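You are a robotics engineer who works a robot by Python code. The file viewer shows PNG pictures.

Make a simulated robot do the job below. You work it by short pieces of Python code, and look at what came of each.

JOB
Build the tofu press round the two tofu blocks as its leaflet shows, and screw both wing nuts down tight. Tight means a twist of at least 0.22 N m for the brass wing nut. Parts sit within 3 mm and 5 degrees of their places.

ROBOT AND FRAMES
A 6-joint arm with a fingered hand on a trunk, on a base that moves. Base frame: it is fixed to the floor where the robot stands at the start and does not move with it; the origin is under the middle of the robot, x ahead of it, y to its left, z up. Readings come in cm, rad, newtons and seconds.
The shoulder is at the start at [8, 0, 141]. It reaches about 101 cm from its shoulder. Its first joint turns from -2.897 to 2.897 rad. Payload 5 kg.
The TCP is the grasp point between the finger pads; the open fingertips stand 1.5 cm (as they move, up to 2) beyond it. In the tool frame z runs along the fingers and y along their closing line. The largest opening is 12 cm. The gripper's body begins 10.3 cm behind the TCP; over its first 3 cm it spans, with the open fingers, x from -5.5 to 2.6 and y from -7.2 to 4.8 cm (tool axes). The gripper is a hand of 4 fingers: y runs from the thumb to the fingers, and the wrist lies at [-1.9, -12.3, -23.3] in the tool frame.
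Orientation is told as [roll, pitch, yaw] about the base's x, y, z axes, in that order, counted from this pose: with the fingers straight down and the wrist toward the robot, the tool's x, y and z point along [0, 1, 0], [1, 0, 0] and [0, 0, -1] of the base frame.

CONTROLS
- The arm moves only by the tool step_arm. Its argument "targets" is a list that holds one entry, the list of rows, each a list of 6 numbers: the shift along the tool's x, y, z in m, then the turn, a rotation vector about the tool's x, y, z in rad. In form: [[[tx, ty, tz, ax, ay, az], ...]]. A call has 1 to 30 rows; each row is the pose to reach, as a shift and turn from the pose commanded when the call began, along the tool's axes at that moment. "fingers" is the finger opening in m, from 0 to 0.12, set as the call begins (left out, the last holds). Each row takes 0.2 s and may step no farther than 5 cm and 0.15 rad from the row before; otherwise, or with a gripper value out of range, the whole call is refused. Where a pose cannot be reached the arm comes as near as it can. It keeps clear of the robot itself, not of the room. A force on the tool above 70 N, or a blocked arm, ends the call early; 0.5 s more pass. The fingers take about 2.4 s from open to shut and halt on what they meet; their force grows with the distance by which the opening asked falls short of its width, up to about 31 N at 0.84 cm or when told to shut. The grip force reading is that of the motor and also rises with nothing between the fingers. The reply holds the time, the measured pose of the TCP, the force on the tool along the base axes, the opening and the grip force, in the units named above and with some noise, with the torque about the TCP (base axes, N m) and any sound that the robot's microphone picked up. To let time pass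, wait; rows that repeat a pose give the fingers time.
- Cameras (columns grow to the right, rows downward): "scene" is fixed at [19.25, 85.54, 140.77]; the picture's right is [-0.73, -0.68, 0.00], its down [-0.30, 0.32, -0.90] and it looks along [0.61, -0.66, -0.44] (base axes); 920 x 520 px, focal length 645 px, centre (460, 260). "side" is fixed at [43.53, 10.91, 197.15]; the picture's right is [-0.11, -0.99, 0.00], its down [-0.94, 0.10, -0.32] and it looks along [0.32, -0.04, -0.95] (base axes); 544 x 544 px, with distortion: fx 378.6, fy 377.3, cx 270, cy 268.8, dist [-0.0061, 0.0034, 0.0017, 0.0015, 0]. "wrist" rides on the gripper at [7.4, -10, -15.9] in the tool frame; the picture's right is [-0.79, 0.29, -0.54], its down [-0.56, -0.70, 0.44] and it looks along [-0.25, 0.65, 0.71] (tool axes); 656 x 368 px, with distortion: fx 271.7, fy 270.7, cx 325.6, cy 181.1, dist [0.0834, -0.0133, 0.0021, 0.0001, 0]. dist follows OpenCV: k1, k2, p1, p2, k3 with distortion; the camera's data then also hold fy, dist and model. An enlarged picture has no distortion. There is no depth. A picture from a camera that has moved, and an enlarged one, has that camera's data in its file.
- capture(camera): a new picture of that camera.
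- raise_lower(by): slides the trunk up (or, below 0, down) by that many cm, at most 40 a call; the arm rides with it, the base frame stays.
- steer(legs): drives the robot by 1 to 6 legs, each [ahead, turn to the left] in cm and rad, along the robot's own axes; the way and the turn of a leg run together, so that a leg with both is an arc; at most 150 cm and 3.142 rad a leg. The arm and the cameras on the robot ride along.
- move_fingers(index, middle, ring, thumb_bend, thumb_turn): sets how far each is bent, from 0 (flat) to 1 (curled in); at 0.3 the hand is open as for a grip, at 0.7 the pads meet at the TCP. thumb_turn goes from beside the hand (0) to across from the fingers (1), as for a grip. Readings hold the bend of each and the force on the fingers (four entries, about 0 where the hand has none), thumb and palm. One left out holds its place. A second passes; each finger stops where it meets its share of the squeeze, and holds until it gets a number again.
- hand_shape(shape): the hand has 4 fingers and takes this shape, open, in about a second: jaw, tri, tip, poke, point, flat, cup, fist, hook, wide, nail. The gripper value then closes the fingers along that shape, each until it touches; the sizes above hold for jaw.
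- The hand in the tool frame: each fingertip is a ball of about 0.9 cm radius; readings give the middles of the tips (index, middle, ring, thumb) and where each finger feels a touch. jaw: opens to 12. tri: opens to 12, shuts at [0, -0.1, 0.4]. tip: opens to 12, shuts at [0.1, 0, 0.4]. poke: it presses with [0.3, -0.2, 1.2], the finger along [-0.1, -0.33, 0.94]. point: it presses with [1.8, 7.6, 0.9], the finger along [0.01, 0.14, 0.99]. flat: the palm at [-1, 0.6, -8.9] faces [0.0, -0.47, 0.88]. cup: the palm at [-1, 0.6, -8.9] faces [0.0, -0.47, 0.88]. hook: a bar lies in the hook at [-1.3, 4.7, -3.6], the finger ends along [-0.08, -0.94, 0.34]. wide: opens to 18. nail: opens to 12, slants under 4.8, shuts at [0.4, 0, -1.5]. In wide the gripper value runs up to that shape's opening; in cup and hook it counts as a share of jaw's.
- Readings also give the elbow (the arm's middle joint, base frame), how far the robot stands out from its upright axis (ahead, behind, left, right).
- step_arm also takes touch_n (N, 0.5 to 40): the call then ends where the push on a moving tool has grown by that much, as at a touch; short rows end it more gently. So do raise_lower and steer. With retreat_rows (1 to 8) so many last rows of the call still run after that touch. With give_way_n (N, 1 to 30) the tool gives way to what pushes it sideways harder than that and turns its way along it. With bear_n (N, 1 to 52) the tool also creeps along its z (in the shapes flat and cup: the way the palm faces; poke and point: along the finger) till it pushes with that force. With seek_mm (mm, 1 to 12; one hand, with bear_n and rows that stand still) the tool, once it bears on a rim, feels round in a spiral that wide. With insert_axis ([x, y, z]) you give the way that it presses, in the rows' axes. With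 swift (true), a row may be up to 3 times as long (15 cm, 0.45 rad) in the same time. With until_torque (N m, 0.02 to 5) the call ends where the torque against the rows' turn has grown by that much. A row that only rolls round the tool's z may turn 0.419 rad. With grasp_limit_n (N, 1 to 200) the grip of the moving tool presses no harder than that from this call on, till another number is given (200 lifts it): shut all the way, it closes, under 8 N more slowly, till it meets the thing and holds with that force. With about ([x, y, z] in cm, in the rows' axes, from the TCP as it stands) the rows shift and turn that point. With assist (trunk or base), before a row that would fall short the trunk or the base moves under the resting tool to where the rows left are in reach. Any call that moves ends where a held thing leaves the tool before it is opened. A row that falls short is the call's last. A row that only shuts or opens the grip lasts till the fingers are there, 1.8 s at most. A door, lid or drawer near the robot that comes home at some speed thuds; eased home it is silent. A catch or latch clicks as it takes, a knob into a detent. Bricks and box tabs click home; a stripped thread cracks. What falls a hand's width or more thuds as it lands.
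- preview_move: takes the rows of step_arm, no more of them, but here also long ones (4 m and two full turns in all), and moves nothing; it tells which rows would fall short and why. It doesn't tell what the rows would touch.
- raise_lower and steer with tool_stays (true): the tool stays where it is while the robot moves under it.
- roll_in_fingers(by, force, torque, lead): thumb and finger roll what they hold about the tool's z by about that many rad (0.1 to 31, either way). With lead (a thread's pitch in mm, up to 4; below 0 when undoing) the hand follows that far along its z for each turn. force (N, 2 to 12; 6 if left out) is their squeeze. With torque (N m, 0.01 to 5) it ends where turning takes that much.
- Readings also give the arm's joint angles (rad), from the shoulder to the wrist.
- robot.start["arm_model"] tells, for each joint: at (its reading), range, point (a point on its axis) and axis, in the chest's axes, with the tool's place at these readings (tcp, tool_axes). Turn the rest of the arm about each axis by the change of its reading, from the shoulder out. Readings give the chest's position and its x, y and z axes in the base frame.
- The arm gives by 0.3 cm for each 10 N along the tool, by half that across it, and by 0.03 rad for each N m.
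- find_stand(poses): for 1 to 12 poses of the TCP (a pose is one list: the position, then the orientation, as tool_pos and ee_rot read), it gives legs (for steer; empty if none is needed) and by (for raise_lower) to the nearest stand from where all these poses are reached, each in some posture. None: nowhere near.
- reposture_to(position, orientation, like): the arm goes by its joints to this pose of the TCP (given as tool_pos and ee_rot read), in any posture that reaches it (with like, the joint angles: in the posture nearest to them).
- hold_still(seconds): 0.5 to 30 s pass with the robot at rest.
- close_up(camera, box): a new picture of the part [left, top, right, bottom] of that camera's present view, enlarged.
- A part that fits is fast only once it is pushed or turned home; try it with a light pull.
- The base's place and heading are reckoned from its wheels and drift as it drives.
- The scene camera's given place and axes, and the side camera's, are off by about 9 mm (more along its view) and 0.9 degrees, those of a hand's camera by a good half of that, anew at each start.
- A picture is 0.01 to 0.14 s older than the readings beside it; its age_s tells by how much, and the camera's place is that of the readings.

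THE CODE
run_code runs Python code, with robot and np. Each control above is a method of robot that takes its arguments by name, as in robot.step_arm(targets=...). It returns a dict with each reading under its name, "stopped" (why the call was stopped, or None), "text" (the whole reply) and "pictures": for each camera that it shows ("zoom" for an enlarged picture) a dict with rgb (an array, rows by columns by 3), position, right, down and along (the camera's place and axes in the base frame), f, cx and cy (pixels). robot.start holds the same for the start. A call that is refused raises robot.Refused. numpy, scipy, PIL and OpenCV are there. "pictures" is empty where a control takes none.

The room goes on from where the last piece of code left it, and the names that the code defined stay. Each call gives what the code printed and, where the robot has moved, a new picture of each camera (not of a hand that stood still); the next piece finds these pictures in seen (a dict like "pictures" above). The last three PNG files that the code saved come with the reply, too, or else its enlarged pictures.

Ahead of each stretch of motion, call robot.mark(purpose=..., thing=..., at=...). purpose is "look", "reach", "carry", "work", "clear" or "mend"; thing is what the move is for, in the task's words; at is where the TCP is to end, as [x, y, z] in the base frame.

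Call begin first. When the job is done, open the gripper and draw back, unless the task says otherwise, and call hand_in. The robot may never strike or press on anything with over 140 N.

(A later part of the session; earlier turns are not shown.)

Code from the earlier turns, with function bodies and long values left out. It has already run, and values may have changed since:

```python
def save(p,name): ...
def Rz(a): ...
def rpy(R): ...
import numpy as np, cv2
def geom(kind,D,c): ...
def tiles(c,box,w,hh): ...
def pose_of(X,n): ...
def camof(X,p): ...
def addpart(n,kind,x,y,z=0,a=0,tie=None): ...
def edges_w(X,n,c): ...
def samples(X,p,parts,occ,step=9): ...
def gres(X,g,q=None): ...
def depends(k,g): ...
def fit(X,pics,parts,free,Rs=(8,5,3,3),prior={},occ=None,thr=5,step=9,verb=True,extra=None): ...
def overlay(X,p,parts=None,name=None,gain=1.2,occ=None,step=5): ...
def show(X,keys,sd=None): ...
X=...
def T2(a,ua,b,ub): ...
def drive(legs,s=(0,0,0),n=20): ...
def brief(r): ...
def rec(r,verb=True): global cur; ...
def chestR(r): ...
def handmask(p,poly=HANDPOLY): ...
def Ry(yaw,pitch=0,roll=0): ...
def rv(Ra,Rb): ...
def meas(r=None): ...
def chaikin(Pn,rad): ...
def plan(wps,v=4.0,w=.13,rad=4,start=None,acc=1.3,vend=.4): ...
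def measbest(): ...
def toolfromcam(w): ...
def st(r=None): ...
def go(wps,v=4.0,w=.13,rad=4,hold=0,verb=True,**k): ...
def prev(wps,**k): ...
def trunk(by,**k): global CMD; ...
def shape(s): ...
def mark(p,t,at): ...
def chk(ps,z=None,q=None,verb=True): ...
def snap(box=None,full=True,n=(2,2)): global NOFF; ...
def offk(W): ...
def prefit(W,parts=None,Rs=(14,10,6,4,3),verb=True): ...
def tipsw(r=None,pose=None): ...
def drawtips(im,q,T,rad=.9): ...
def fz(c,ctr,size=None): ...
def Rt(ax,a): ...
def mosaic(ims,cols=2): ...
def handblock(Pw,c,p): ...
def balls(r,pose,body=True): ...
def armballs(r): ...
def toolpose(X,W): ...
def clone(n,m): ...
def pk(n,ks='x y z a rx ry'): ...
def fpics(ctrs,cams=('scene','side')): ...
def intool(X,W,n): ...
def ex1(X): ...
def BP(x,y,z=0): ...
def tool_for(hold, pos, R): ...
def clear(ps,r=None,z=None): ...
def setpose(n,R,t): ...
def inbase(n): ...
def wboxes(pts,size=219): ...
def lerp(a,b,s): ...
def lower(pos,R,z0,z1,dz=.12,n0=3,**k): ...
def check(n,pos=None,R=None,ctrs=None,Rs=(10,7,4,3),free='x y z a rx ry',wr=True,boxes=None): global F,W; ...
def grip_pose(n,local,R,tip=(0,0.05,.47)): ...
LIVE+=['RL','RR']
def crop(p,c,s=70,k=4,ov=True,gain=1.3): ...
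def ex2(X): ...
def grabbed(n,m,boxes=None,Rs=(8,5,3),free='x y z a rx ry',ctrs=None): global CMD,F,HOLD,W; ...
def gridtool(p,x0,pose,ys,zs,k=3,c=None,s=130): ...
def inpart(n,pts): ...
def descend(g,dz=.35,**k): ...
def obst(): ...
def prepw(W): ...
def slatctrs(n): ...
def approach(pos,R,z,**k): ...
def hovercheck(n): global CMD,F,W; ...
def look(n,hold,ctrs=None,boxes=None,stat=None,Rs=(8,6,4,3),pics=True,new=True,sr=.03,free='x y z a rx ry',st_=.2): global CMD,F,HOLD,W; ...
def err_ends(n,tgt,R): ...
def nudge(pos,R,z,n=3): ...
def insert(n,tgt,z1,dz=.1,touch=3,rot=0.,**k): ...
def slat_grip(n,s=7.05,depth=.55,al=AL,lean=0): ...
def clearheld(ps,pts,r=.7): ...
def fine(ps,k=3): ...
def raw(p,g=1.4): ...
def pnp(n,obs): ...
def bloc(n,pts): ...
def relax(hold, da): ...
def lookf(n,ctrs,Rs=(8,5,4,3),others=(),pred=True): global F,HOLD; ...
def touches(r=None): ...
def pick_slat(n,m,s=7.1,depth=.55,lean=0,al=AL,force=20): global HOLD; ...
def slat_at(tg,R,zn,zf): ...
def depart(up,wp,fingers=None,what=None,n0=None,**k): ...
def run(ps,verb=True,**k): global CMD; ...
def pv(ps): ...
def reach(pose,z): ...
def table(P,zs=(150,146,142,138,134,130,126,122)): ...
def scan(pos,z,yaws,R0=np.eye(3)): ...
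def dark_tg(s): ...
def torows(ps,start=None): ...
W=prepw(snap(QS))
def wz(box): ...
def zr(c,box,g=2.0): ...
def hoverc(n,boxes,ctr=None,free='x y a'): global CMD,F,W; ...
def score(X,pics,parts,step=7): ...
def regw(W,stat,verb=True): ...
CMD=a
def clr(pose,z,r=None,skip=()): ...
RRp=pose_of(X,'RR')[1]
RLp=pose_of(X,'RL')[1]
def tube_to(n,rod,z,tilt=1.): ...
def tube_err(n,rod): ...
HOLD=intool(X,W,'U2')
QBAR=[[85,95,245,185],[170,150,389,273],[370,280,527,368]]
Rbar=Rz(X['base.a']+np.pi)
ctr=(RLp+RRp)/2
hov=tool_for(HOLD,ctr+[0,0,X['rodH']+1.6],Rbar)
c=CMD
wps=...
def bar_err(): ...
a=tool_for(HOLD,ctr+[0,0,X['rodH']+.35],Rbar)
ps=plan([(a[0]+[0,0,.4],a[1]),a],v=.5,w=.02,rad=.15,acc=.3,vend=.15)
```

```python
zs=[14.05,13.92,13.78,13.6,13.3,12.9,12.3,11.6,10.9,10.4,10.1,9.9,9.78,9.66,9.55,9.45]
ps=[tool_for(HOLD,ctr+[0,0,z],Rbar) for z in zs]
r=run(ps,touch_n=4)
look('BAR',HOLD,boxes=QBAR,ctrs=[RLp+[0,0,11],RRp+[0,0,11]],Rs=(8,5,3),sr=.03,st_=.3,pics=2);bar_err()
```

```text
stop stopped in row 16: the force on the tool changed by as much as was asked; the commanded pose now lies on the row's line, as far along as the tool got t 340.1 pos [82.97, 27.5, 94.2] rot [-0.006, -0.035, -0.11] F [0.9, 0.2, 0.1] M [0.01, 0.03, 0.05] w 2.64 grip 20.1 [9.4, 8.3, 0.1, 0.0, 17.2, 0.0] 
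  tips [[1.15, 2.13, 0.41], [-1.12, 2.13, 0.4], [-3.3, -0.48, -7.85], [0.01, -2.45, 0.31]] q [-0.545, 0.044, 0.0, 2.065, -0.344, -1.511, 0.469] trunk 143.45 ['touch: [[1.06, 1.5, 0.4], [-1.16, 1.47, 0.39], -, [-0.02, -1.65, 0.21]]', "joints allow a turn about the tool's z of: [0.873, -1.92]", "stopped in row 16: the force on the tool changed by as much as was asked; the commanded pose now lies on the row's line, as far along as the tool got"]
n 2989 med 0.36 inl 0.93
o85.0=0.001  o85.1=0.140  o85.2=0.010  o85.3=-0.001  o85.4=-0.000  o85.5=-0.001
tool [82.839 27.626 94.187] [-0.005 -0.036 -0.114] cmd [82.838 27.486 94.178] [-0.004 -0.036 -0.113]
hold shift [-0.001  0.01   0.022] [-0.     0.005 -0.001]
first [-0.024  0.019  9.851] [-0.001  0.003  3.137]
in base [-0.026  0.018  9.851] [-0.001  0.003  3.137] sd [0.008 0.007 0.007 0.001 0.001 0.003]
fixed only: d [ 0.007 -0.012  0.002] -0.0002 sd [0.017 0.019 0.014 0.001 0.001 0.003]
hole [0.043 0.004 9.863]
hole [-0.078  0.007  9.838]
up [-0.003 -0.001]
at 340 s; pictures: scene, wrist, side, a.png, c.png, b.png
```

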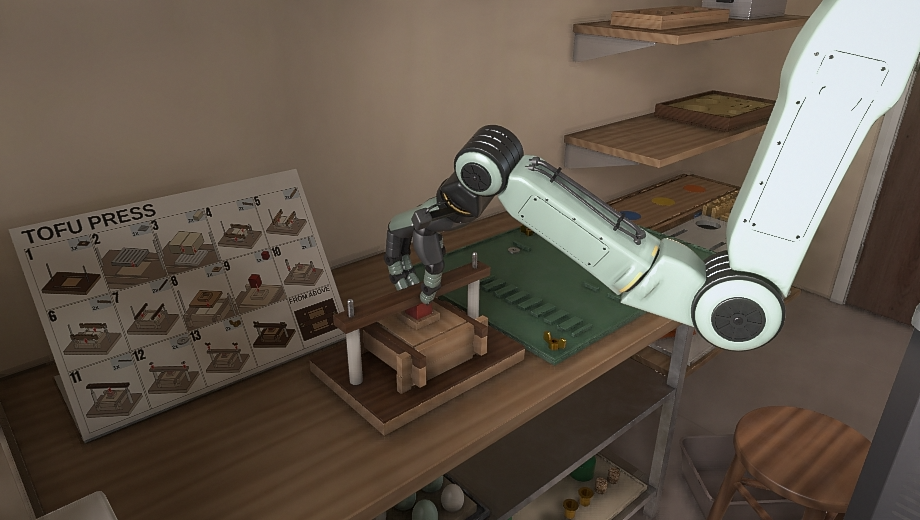

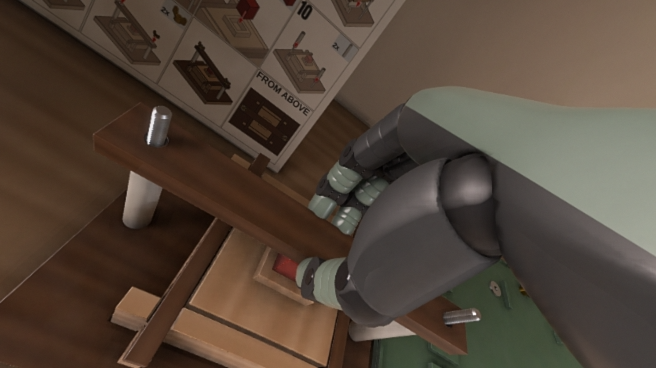

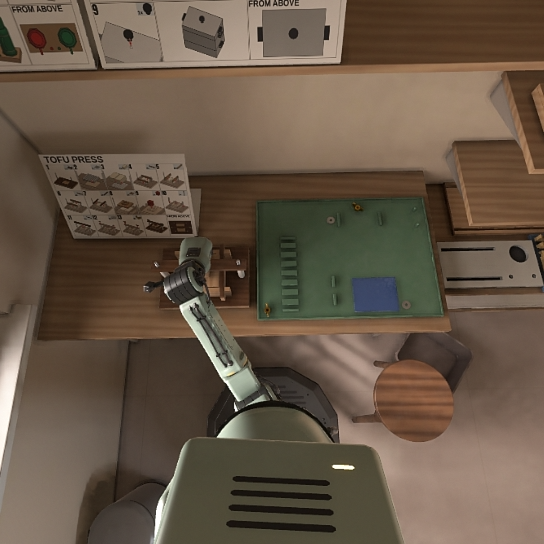

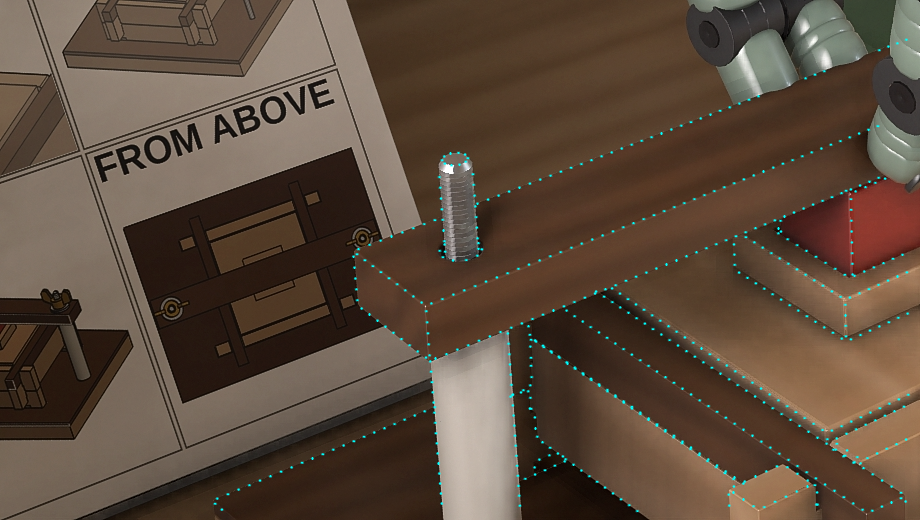

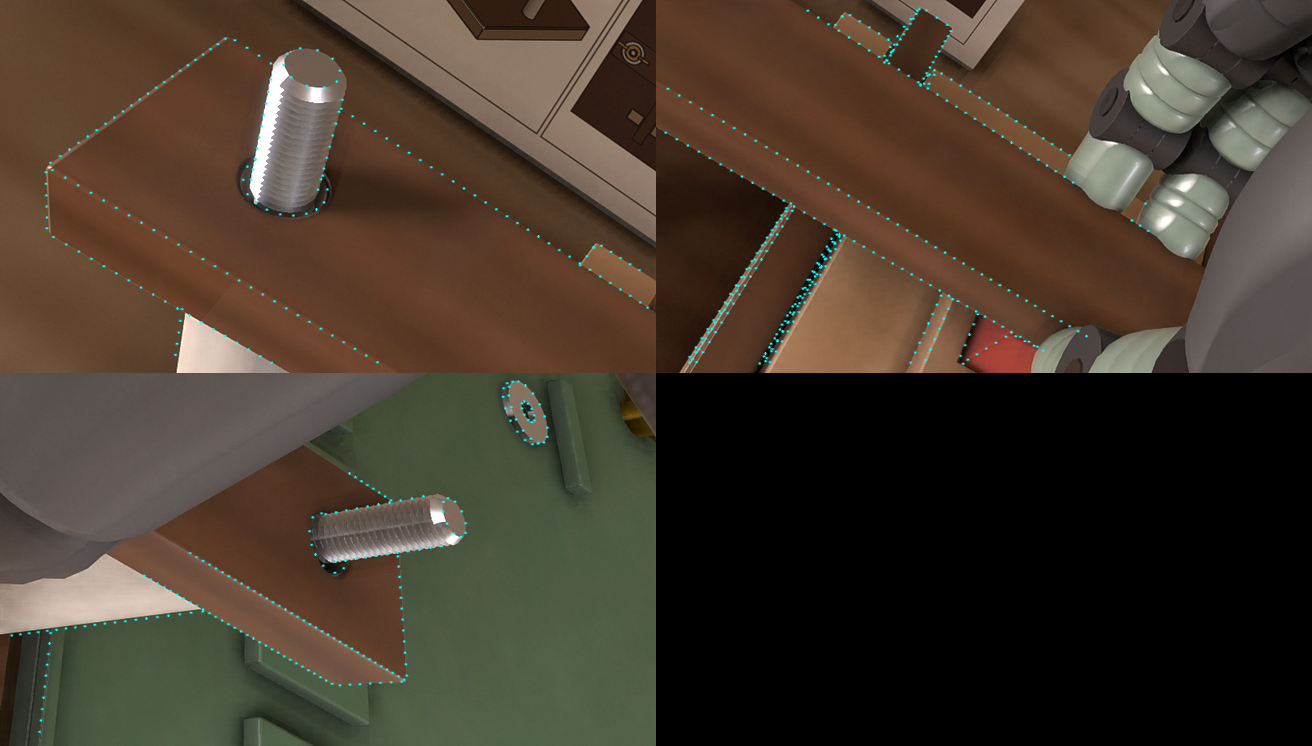

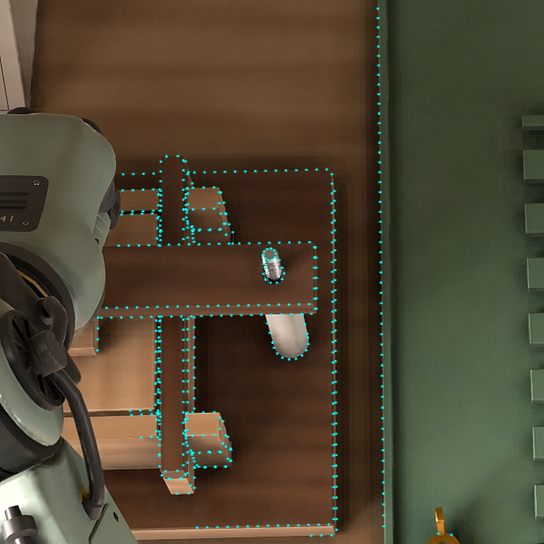

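```python
mark('clear','bar',CMD[0]+[0,0,6.5]);run([CMD],fingers=.046)
c=CMD;ps=plan([(c[0]+[0,0,3],c[1]),(c[0]+[.8,-2,6.5],Ry(-.1))],v=3,w=.1,rad=1.5);print(len(ps));run(ps)
mark('reach','washer',pose_of(X,'w1')[1]+[0,0,1]);shape('nail');st()
check('BAR',ctrs=[RLp+[0,0,11],RRp+[0,0,11]],boxes=[[85,120,265,221],[200,250,410,368],[380,280,537,368]]);bar_err()
```

```text
stop None t 341.7 pos [82.97, 27.5, 94.16] rot [-0.006, -0.035, -0.112] F [-0.6, -0.3, 0.1] M [-0.02, -0.02, -0.01] w 4.68 grip 0.0 [0.0, 0.0, 0.1, 0.0, 0.1, 0.1] 
  tips [[1.05, 3.17, 0.52], [-1.05, 3.25, 0.53], [-3.29, -0.8, -6.58], [0.03, -3.35, 0.27]] q [-0.546, 0.044, 0.0, 2.065, -0.346, -1.51, 0.471] trunk 143.45 ['mean force: [0.03, 0.03, 0.35]', "joints allow a turn about the tool's z of: [0.873, -1.92]"]
5
stop None t 343.2 pos [83.67, 25.66, 100.71] rot [0.004, -0.002, -0.094] F [-0.4, -0.2, 0.0] M [-0.01, 0.01, -0.04] w 4.68 grip 0.1 [0.0, 0.0, 0.0, 0.0, 0.0, 0.0] 
  tips [[1.05, 3.17, 0.52], [-1.05, 3.25, 0.53], [-3.29, -0.8, -6.58], [0.03, -3.35, 0.27]] q [-0.468, 0.145, 0.0, 2.173, -0.274, -1.716, 0.339] trunk 143.45 ["joints allow a turn about the tool's z of: [0.698, -1.571]"]
stop None t 344.1 pos [83.65, 25.66, 100.7] rot [0.004, -0.002, -0.095] F [-0.2, 0.9, -0.3] M [0.02, 0.0, 0.01] w 10.96 grip 0.0 [0.1, 0.0, 0.1, 0.0, 0.0, 0.0] 
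  tips [[0.11, 6.63, 0.39], [-1.23, -0.59, -5.25], [-3.29, -0.8, -6.58], [-0.07, -6.89, 0.31]] q [-0.469, 0.145, 0.0, 2.173, -0.276, -1.716, 0.339] trunk 143.45 []
stop None t 344.1 pos [83.65, 25.66, 100.7] rot [0.004, -0.002, -0.095] F [-0.2, 0.9, -0.3] M [0.02, 0.0, 0.01] w 10.96 grip 0.0 [0.1, 0.0, 0.1, 0.0, 0.0, 0.0] 
  tips [[0.11, 6.63, 0.39], [-1.23, -0.59, -5.25], [-3.29, -0.8, -6.58], [-0.07, -6.89, 0.31]] q [-0.469, 0.145, 0.0, 2.173, -0.276, -1.716, 0.339] trunk 143.45 []
n 996 med 0.32 inl 0.97
BAR in base [-0.034  0.006  9.846] [-0.001 -0.016  3.138] sd [0.007 0.009 0.007 0.001 0.001 0.003]
hole [ 0.019 -0.008  9.86 ]
hole [-0.07  -0.005  9.832]
up [ 0.015 -0.003]
at 348 s; pictures: scene, wrist, side, a.png, b.png, c.png
```

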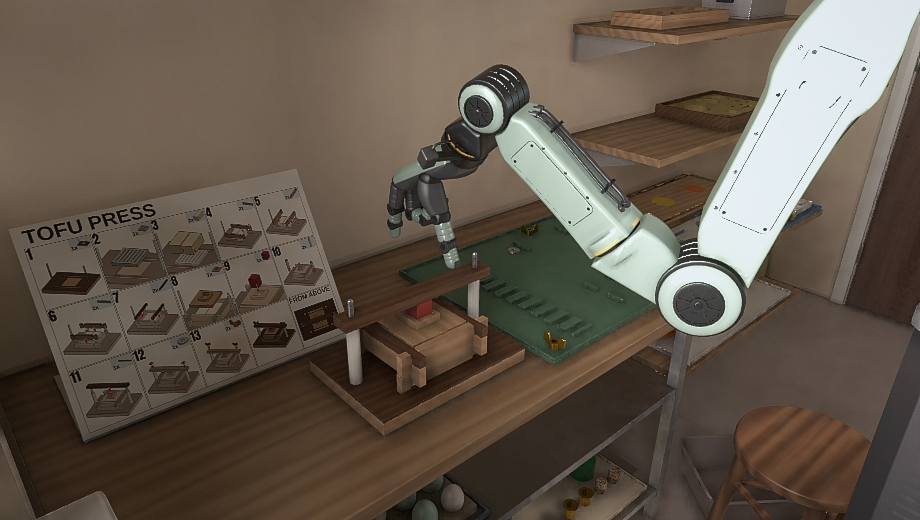

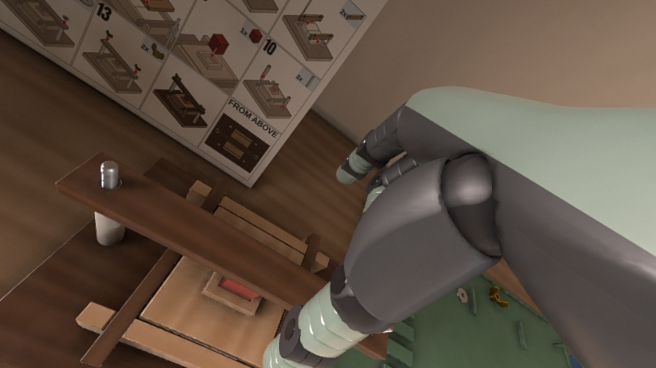

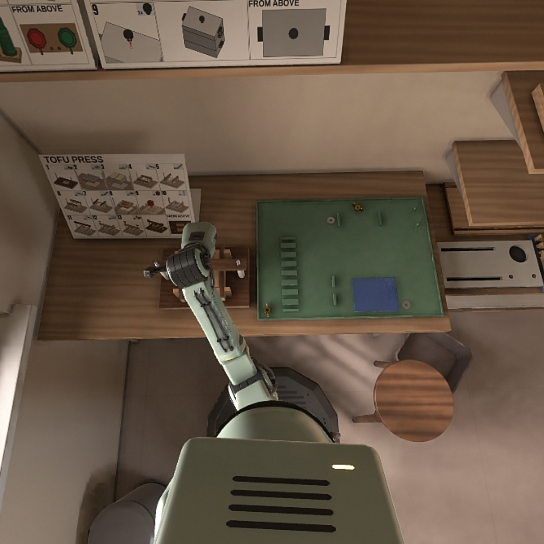

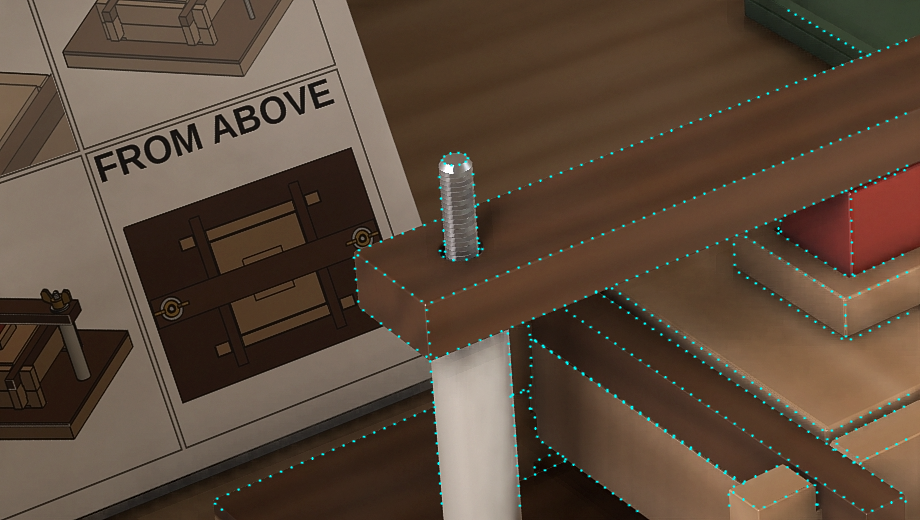

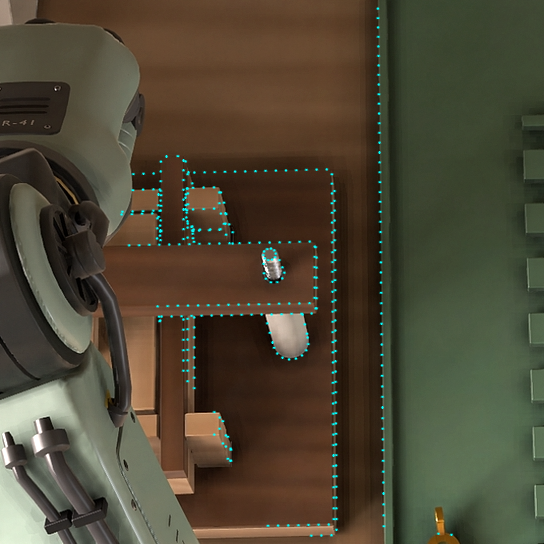

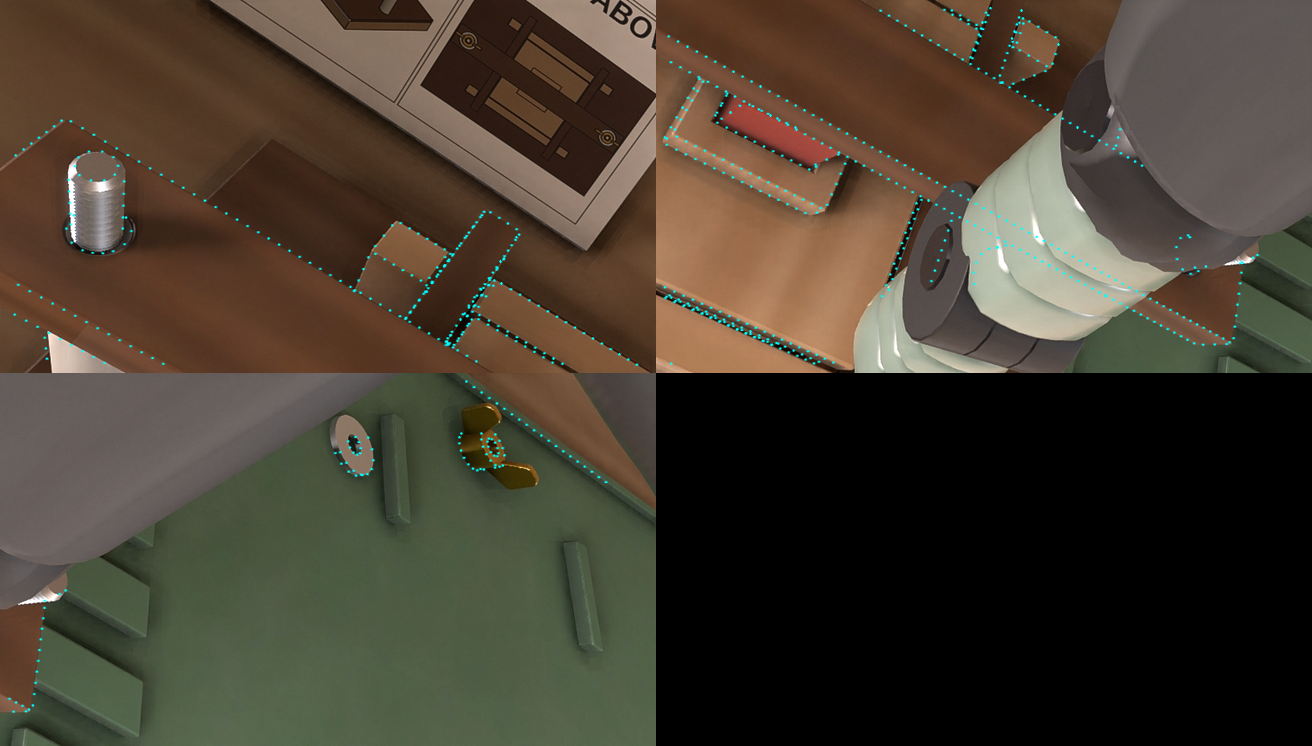

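```python
w=pose_of(X,'w1')[1];R=Ry(-.12);c=CMD
wps=[(np.array([92,2,99.]),R),(w+[0,0,8.5],R),(w+[0,0,3.2],R)]
ps=plan(wps,v=4.2,rad=4);print(len(ps));clear(ps);t=pv(ps);assert 'every row' in t
run(ps,fingers=.036)
QW=[[250,185,390,264],[200,140,460,286],[380,245,599,368]]
hoverc('w1',QW,ctr=w,free='x y')
```

```text
16
clear {'RR': (1.9, 30)}
every row is in reach
fingertips at the last pose, as now bent (base frame): [[105.3, -16.9, 84.0], [98.0, -17.3, 89.8], [97.3, -19.3, 90.8], [91.6, -15.3, 84.0]]
stop None t 354.0 pos [98.43, -16.09, 84.29] rot [-0.002, -0.005, -0.117] F [-0.8, -0.5, 0.0] M [0.01, 0.01, 0.01] w 3.6 grip 0.1 [0.1, 0.0, 0.0, 0.1, 0.0, 0.0] 
  tips [[0.29, 2.71, -1.47], [-1.16, -0.47, -5.57], [-3.26, -0.85, -6.49], [0.29, -2.81, -1.54]] q [0.414, 0.496, 0.0, 1.133, 0.276, -1.031, -0.468] trunk 143.45 ["joints allow a turn about the tool's z of: [1.745, -0.698]"]
reg 0.625 [np.float64(0.116), np.float64(-0.092), np.float64(0.098), np.float64(-0.0), np.float64(-0.0), np.float64(-0.0)]
n 172 med 0.3 inl 0.97
part moved [-0.002 -0.     0.   ] 0
tool [ 98.401 -16.196  84.285] [-0.001 -0.004 -0.118] cmd [ 98.435 -16.092  84.182] [ 0.    0.   -0.12]
[[ 2.688 -0.133  4.783]
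 [-0.657 -1.193  8.872]
 [-1.285 -3.232  9.792]
 [-2.794  0.517  4.831]]
at 354 s; pictures: scene, wrist, side, a.png, c.png
```

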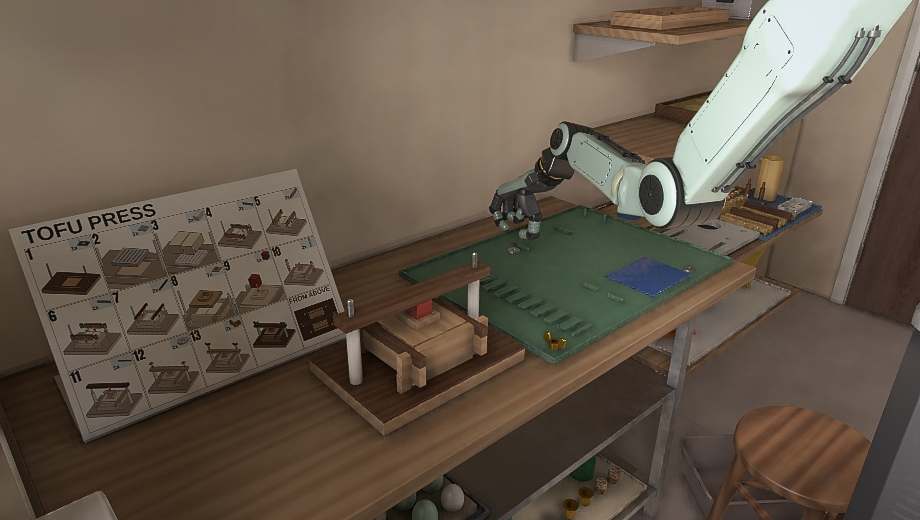

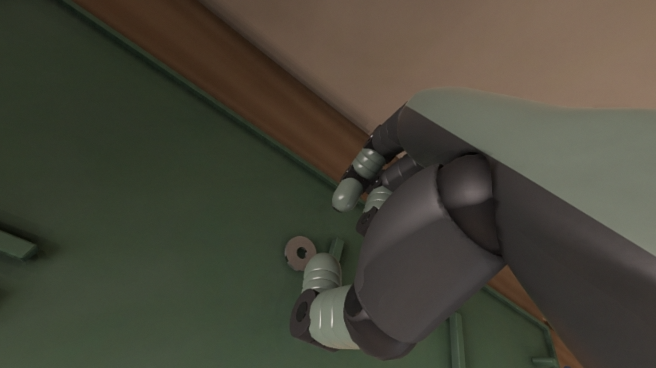

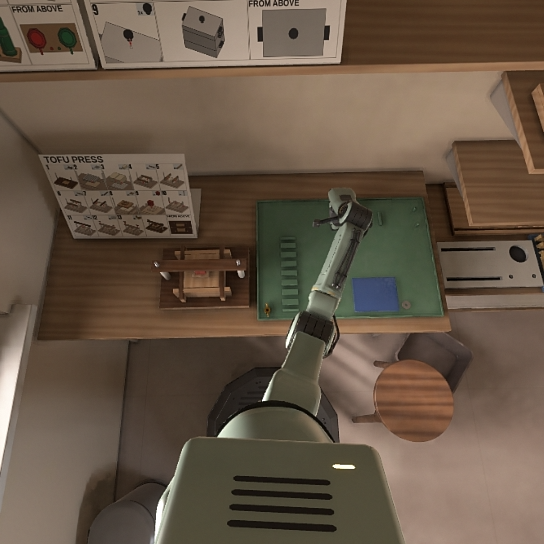

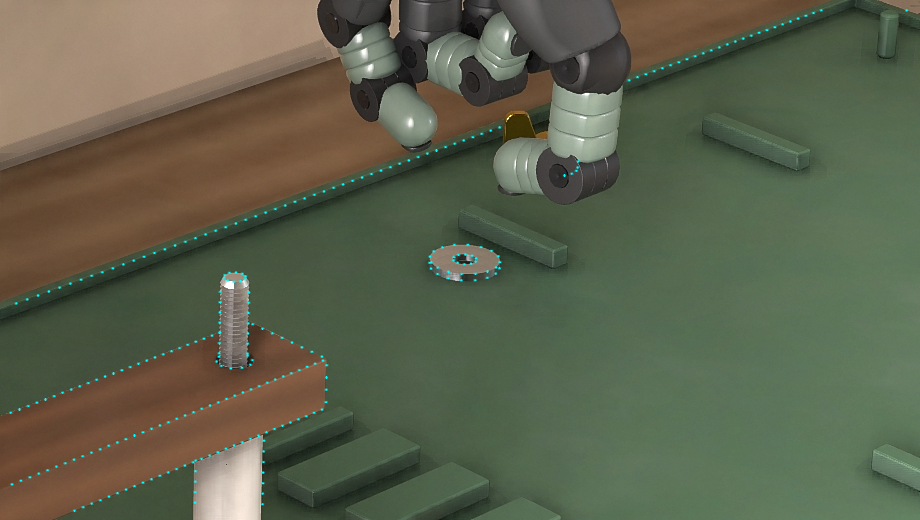

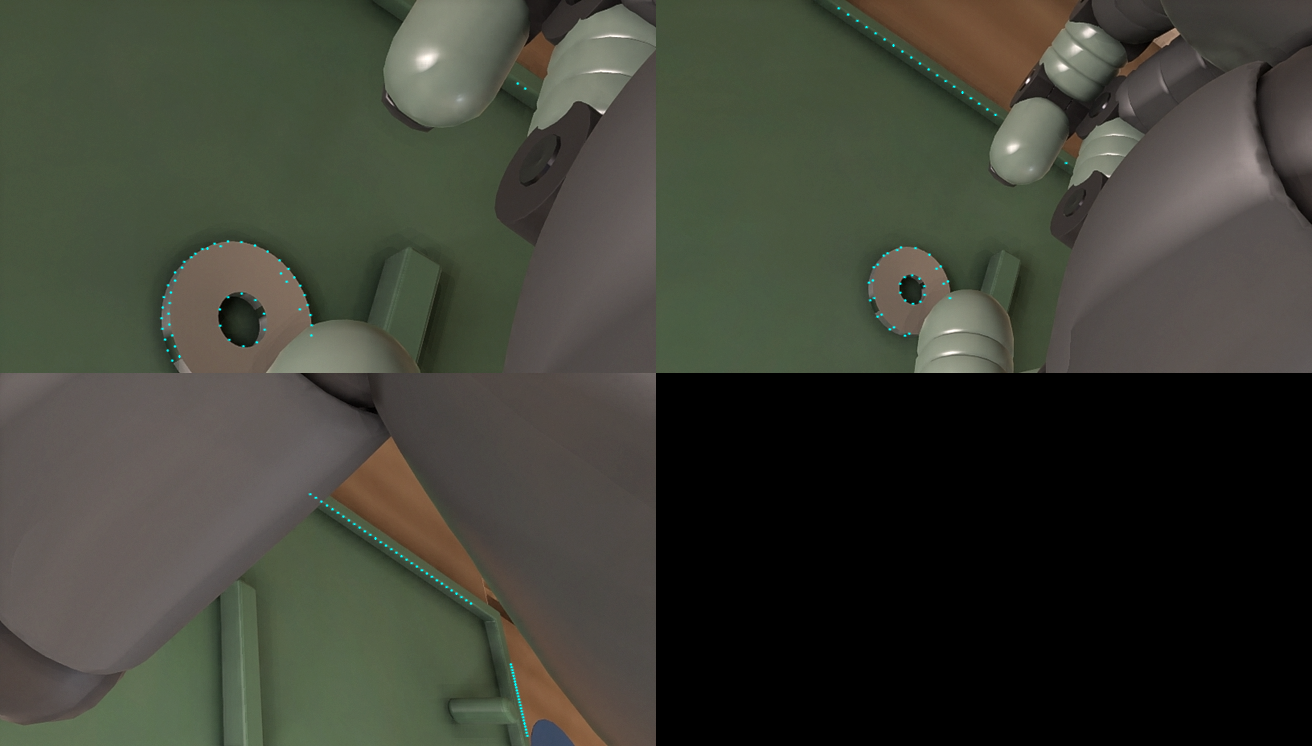

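```python
w=pose_of(X,'w1')[1];R=Ry(-.12)
g=(w+[0,0,1.0]-R@np.array([.32,-.03,0]),R);print(g[0])
ps=[(g[0]+[0,0,z],R) for z in(1.7,.9,.3,0)]
run(ps)
r=run([CMD]*5,bear_n=3);print(r['text'][-400:])
```

```text
[ 98.424 -16.414  81.982]
stop None t 355.3 pos [98.65, -16.27, 81.89] rot [0.002, 0.0, -0.118] F [0.2, -1.1, -0.4] M [-0.01, 0.03, 0.0] w 3.6 grip 0.0 [0.0, 0.0, 0.0, 0.0, 0.0, 0.1] 
  tips [[0.29, 2.71, -1.47], [-1.16, -0.47, -5.57], [-3.26, -0.85, -6.49], [0.29, -2.81, -1.54]] q [0.417, 0.511, 0.0, 1.037, 0.293, -0.965, -0.494] trunk 143.45 ["joints allow a turn about the tool's z of: [1.571, -0.698]"]
stop None t 356.8 pos [98.42, -16.43, 81.34] rot [0.002, 0.001, -0.118] F [-0.1, -0.1, -0.5] M [-0.01, 0.02, -0.03] w 3.6 grip 0.1 [0.1, 0.0, 0.0, 0.0, 0.1, 0.0] 
  tips [[0.29, 2.71, -1.47], [-1.16, -0.47, -5.57], [-3.26, -0.85, -6.49], [0.29, -2.81, -1.54]] q [0.417, 0.517, 0.0, 1.012, 0.297, -0.946, -0.503] trunk 143.45 ['mean force: [-0.03, -0.17, -0.04]', "joints allow a turn about the tool's z of: [1.571, -0.698]"]
ngles: [0.417, 0.517, 0.0, 1.012, 0.297, -0.946, -0.503]
elbow: [56.74, -0.21, 110.02]
joints allow a turn about the tool's z of: [1.571, -0.698]
trunk travel left (down, up): [-71.4, 12.6]
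robot x, y, heading: [28.62, 12.05, -0.097]
stands out: [80.4, 29.6, 33.8, 33.8]
chest position: [28.46, 12.19, 143.45]
chest axes: [[0.9949, -0.1005, -0.0001], [0.1005, 0.9949, 0.0001], [0.0001, -0.0001, 1.0]]
at 357 s; pictures: scene, wrist, side
```

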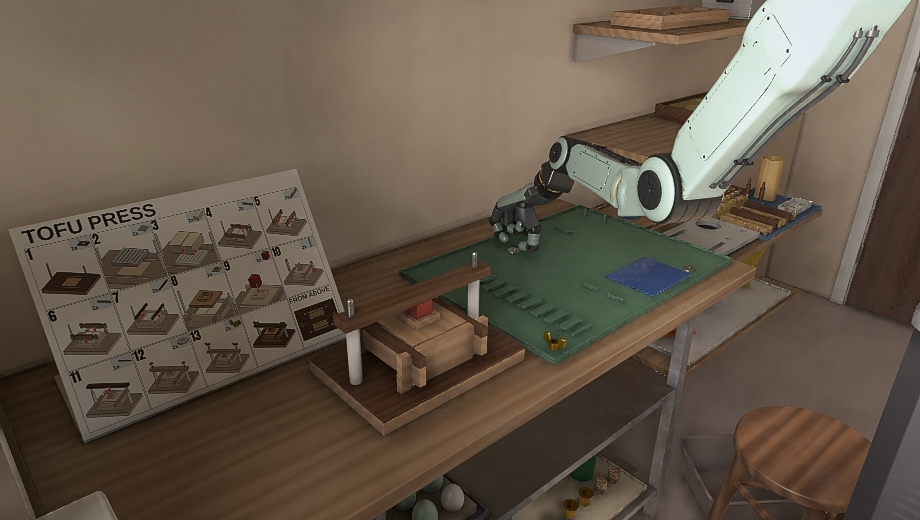

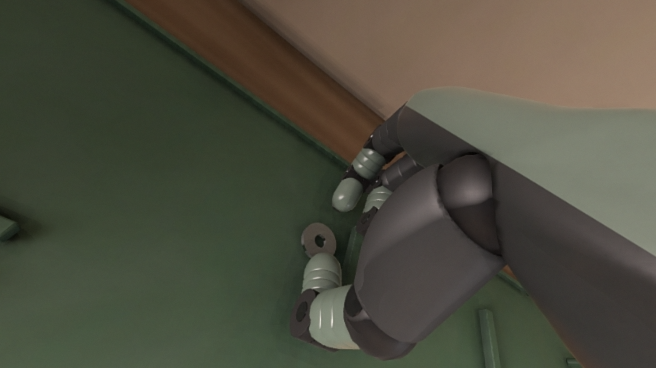

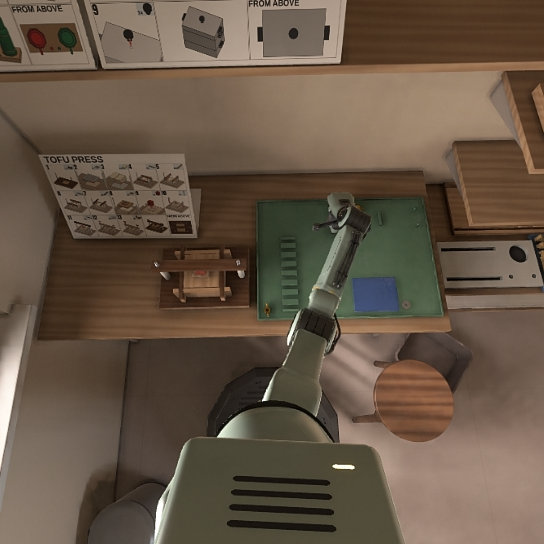

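```python
QW=[[260,185,400,264+20],[280,200,380,290],[200,140,460,286]]
hoverc('w1',QW,ctr=w,free='x y')
```

```text
reg 0.578 [np.float64(-0.022), np.float64(-0.023), np.float64(0.015), np.float64(-0.0), np.float64(-0.0), np.float64(0.0)]
n 270 med 0.3 inl 0.97
part moved [-0.  0.  0.] 0
tool [ 98.469 -16.364  81.325] [ 0.005  0.001 -0.118] cmd [ 98.491 -16.342  81.31 ] [ 0.005  0.001 -0.118]
[[ 2.762 -0.31   1.813]
 [-0.567 -1.394  5.908]
 [-1.192 -3.438  6.819]
 [-2.72   0.341  1.886]]
at 357 s; pictures: a.png, c.png
```

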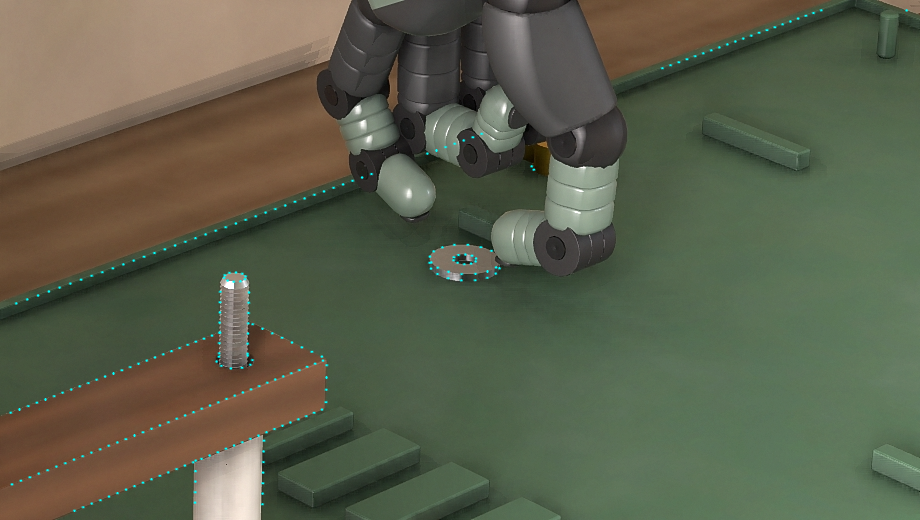

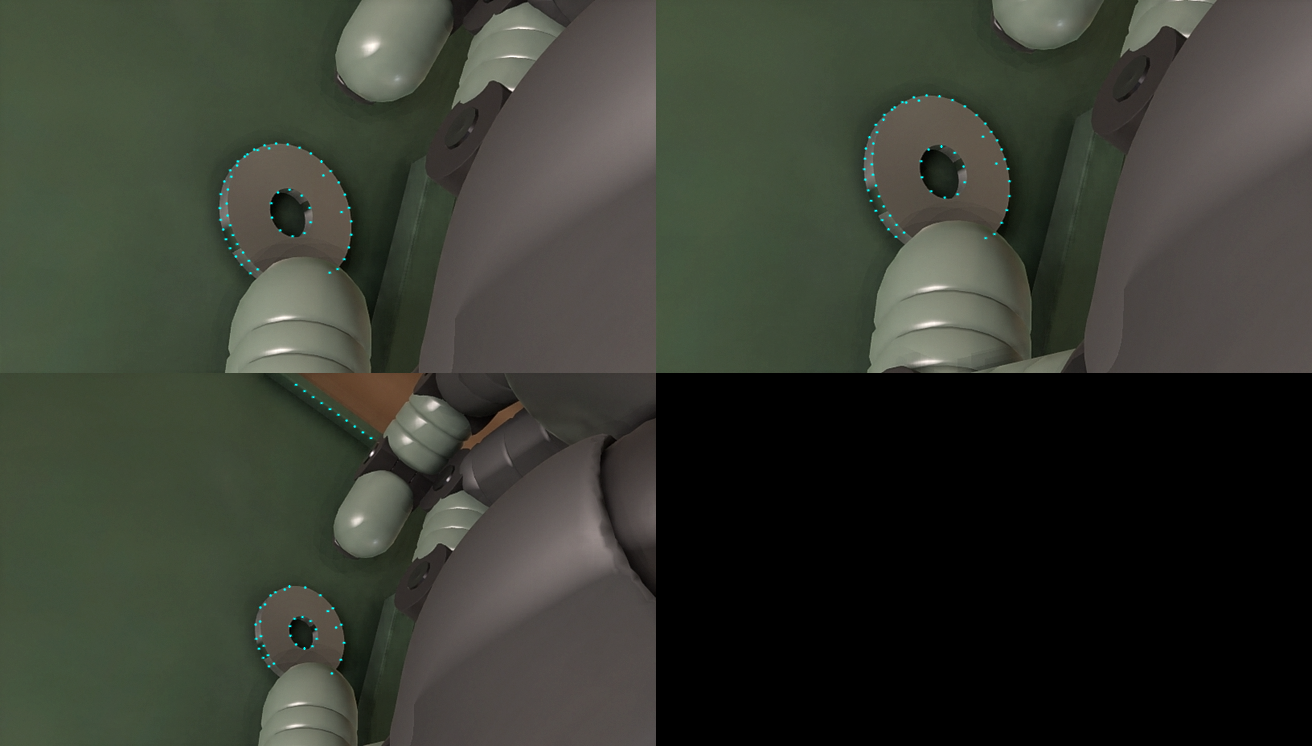

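```python
c=CMD
r=run([(c[0]-[0,0,z],c[1]) for z in(.2,.35,.4,.4,.4,.4,.4)],bear_n=3)
if r['force'][2]>1.5 or max(r.get('finger forces',[0]))>.8:
    r=run([CMD]*4,fingers=0,grasp_limit_n=5,bear_n=3)
print(r.keys())
save(fz('scene',w+[0,0,1],9)['rgb'] if False else robot.close_up(camera='scene',box=[470,215,570,272])['pictures']['zoom']['rgb'],'a.png')
save(robot.close_up(camera='wrist',box=[270,185,390,275])['pictures']['zoom']['rgb'],'b.png')
```

```text
stop None t 358.4 pos [98.69, -16.43, 80.22] rot [0.002, -0.002, -0.118] F [0.8, -1.2, 3.1] M [0.05, -0.06, -0.04] w 3.61 grip 0.0 [3.0, 0.0, 0.0, 0.1, 0.0, 0.0] 
  tips [[0.29, 2.71, -1.47], [-1.16, -0.47, -5.57], [-3.26, -0.85, -6.49], [0.29, -2.81, -1.54]] q [0.417, 0.524, 0.0, 0.963, 0.307, -0.904, -0.518] trunk 143.45 ['mean force: [0.1, -0.14, 0.56]', 'touch: [[0.87, 2.18, -0.57], -, -, -]', "joints allow a turn about the tool's z of: [1.571, -0.524]"]
Traceback (most recent call last):
  File "code193", line 3, in <module>
    if r['force'][2]>1.5 or max(r.get('finger forces',[0]))>.8:
       ~^^^^^^^^^
KeyError: 'force'
at 358 s; pictures: scene, wrist, side
```

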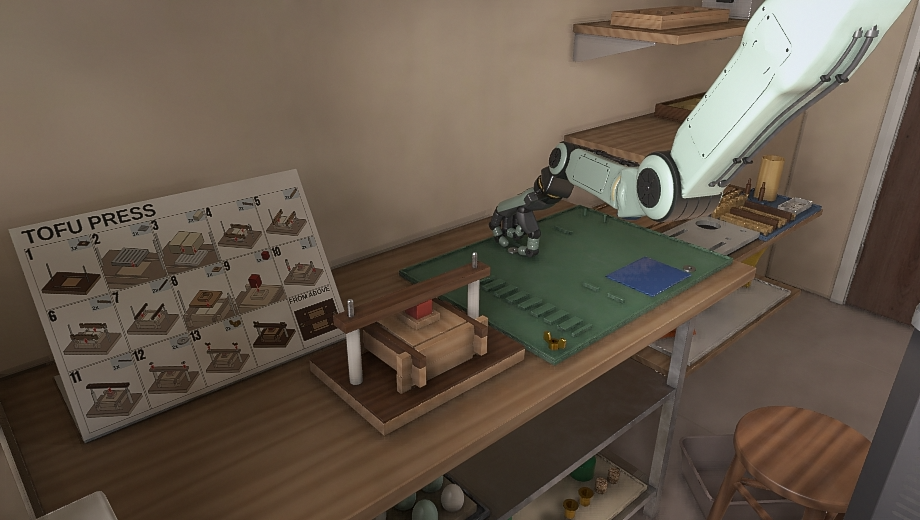

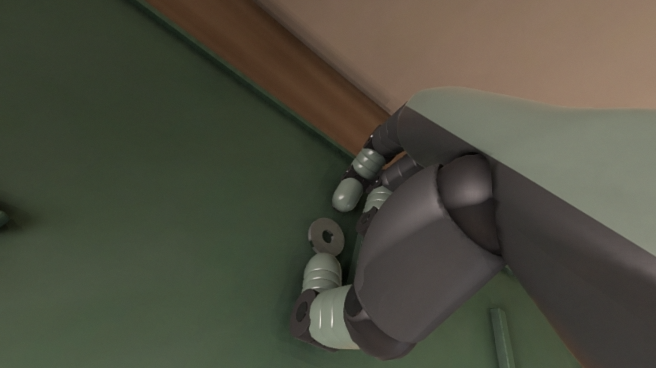

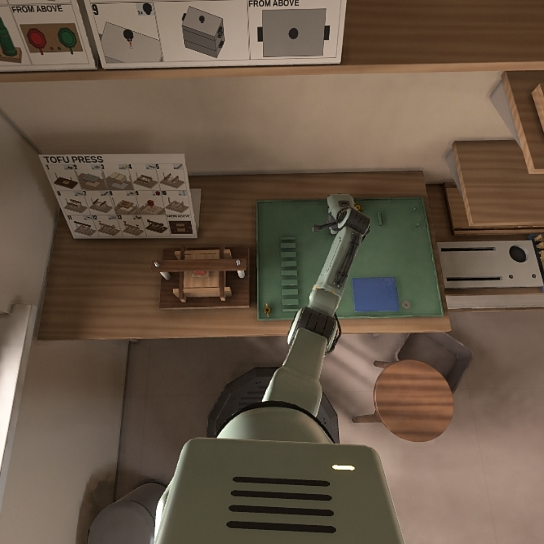

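```python
r=run([CMD]*3,fingers=0,grasp_limit_n=5,bear_n=3)
print(list(r.keys()))
save(robot.close_up(camera='scene',box=[470,215,570,272])['pictures']['zoom']['rgb'],'a.png')
save(robot.close_up(camera='wrist',box=[270,185,390,275])['pictures']['zoom']['rgb'],'b.png')
```

```text
stop None t 360.1 pos [98.68, -16.41, 80.23] rot [0.002, -0.002, -0.118] F [0.6, -0.5, 2.9] M [0.01, -0.01, 0.0] w 1.77 grip 4.9 [7.6, 0.0, 0.0, 0.0, 5.4, 0.1] 
  tips [[0.49, 1.7, -1.53], [-1.11, -0.43, -6.27], [-3.27, -0.79, -7.15], [0.32, -2.01, -1.59]] q [0.417, 0.525, 0.0, 0.963, 0.307, -0.906, -0.518] trunk 143.45 ['mean force: [0.82, -0.27, 3.34]', 'touch: [[0.19, 1.02, -0.72], -, -, [-0.11, -1.38, -0.68]]', "joints allow a turn about the tool's z of: [1.396, -0.524]"]
['stopped', 'text', 't', 'tool_pos', 'ee_rot', 'contact_force', 'mean force', 'moment', 'gripper_width', 'finger_force', 'shape', 'bend', 'finger forces', 'fingertips', 'touch', 'joint angles', 'elbow', "joints allow a turn about the tool's z of", 'trunk travel left (down, up)', 'robot x, y, heading', 'stands out', 'chest position', 'chest axes', 'pictures']
at 360 s; pictures: scene, wrist, side, a.png, b.png
```

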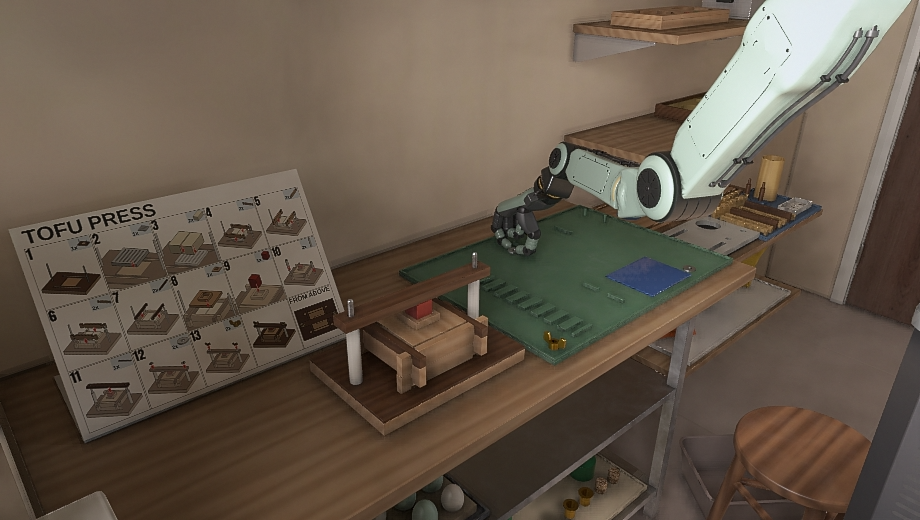

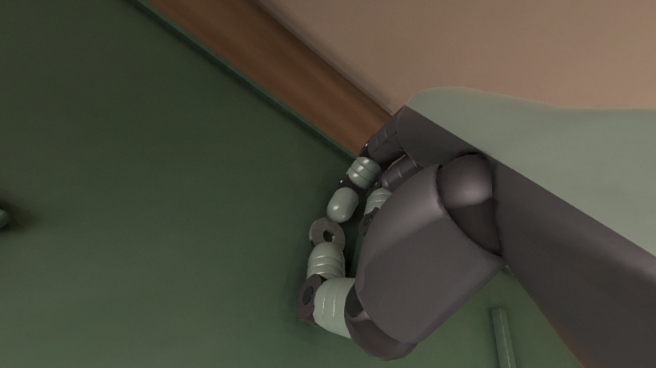

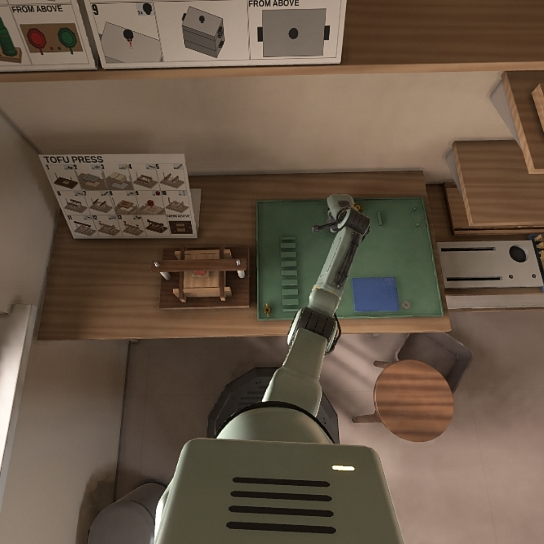

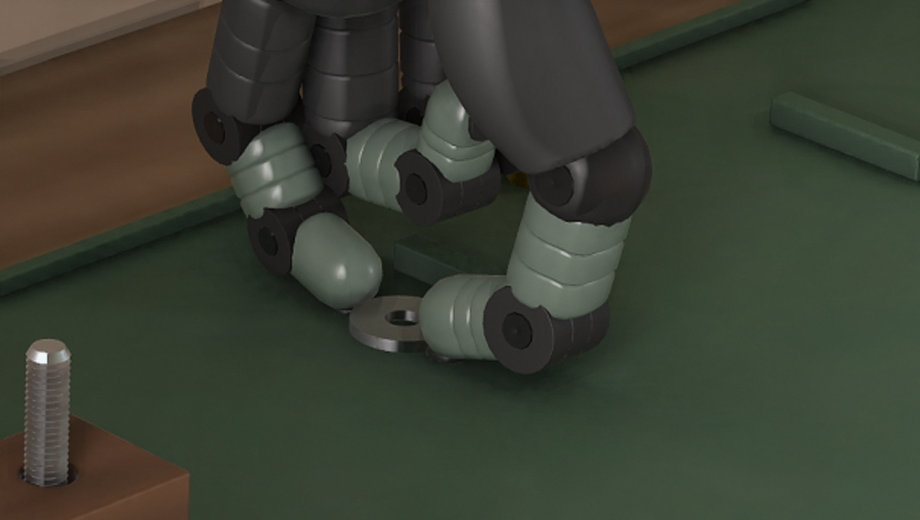

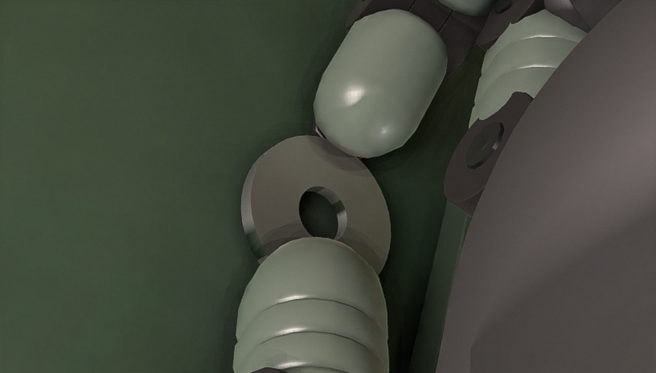

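```python
grabbed('w1','W1',boxes=QW,free='x y')
mark('carry','washer',RLp+[0,0,11]);c=CMD
r=run([(c[0]+[0,0,z],c[1]) for z in(.6,1.4,2.2,3.0,3.8)])
look('W1',HOLD,boxes=QW,Rs=(10,7,5,3),sr=.1,free='x y z rx ry',st_=.3)
```

```text
Traceback (most recent call last):
  File "code195", line 1, in <module>
    grabbed('w1','W1',boxes=QW,free='x y')
    ~~~~~~~^^^^^^^^^^^^^^^^^^^^^^^^^^^^^^^
  File "code47", line 5, in grabbed
    regw(W,[x for x in LIVE if x!=m and x!='tray'])
    ~~~~^^^^^^^^^^^^^^^^^^^^^^^^^^^^^^^^^^^^^^^^^^^
  File "code161", line 17, in regw
    fit(Y,W[:1],stat,k,Rs=(4,3),prior=pr,step=5,verb=False);fit(Y,W,stat,k,Rs=(7,4,3),prior=pr,step=8,verb=False);sc=score(Y,W,stat)
    ~~~^^^^^^^^^^^^^^^^^^^^^^^^^^^^^^^^^^^^^^^^^^^^^^^^^^^^
ValueError: need at least one array to concatenate
at 360 s; pictures: 1214_zoom.png, 1215_zoom.png, 1216_zoom.png
```

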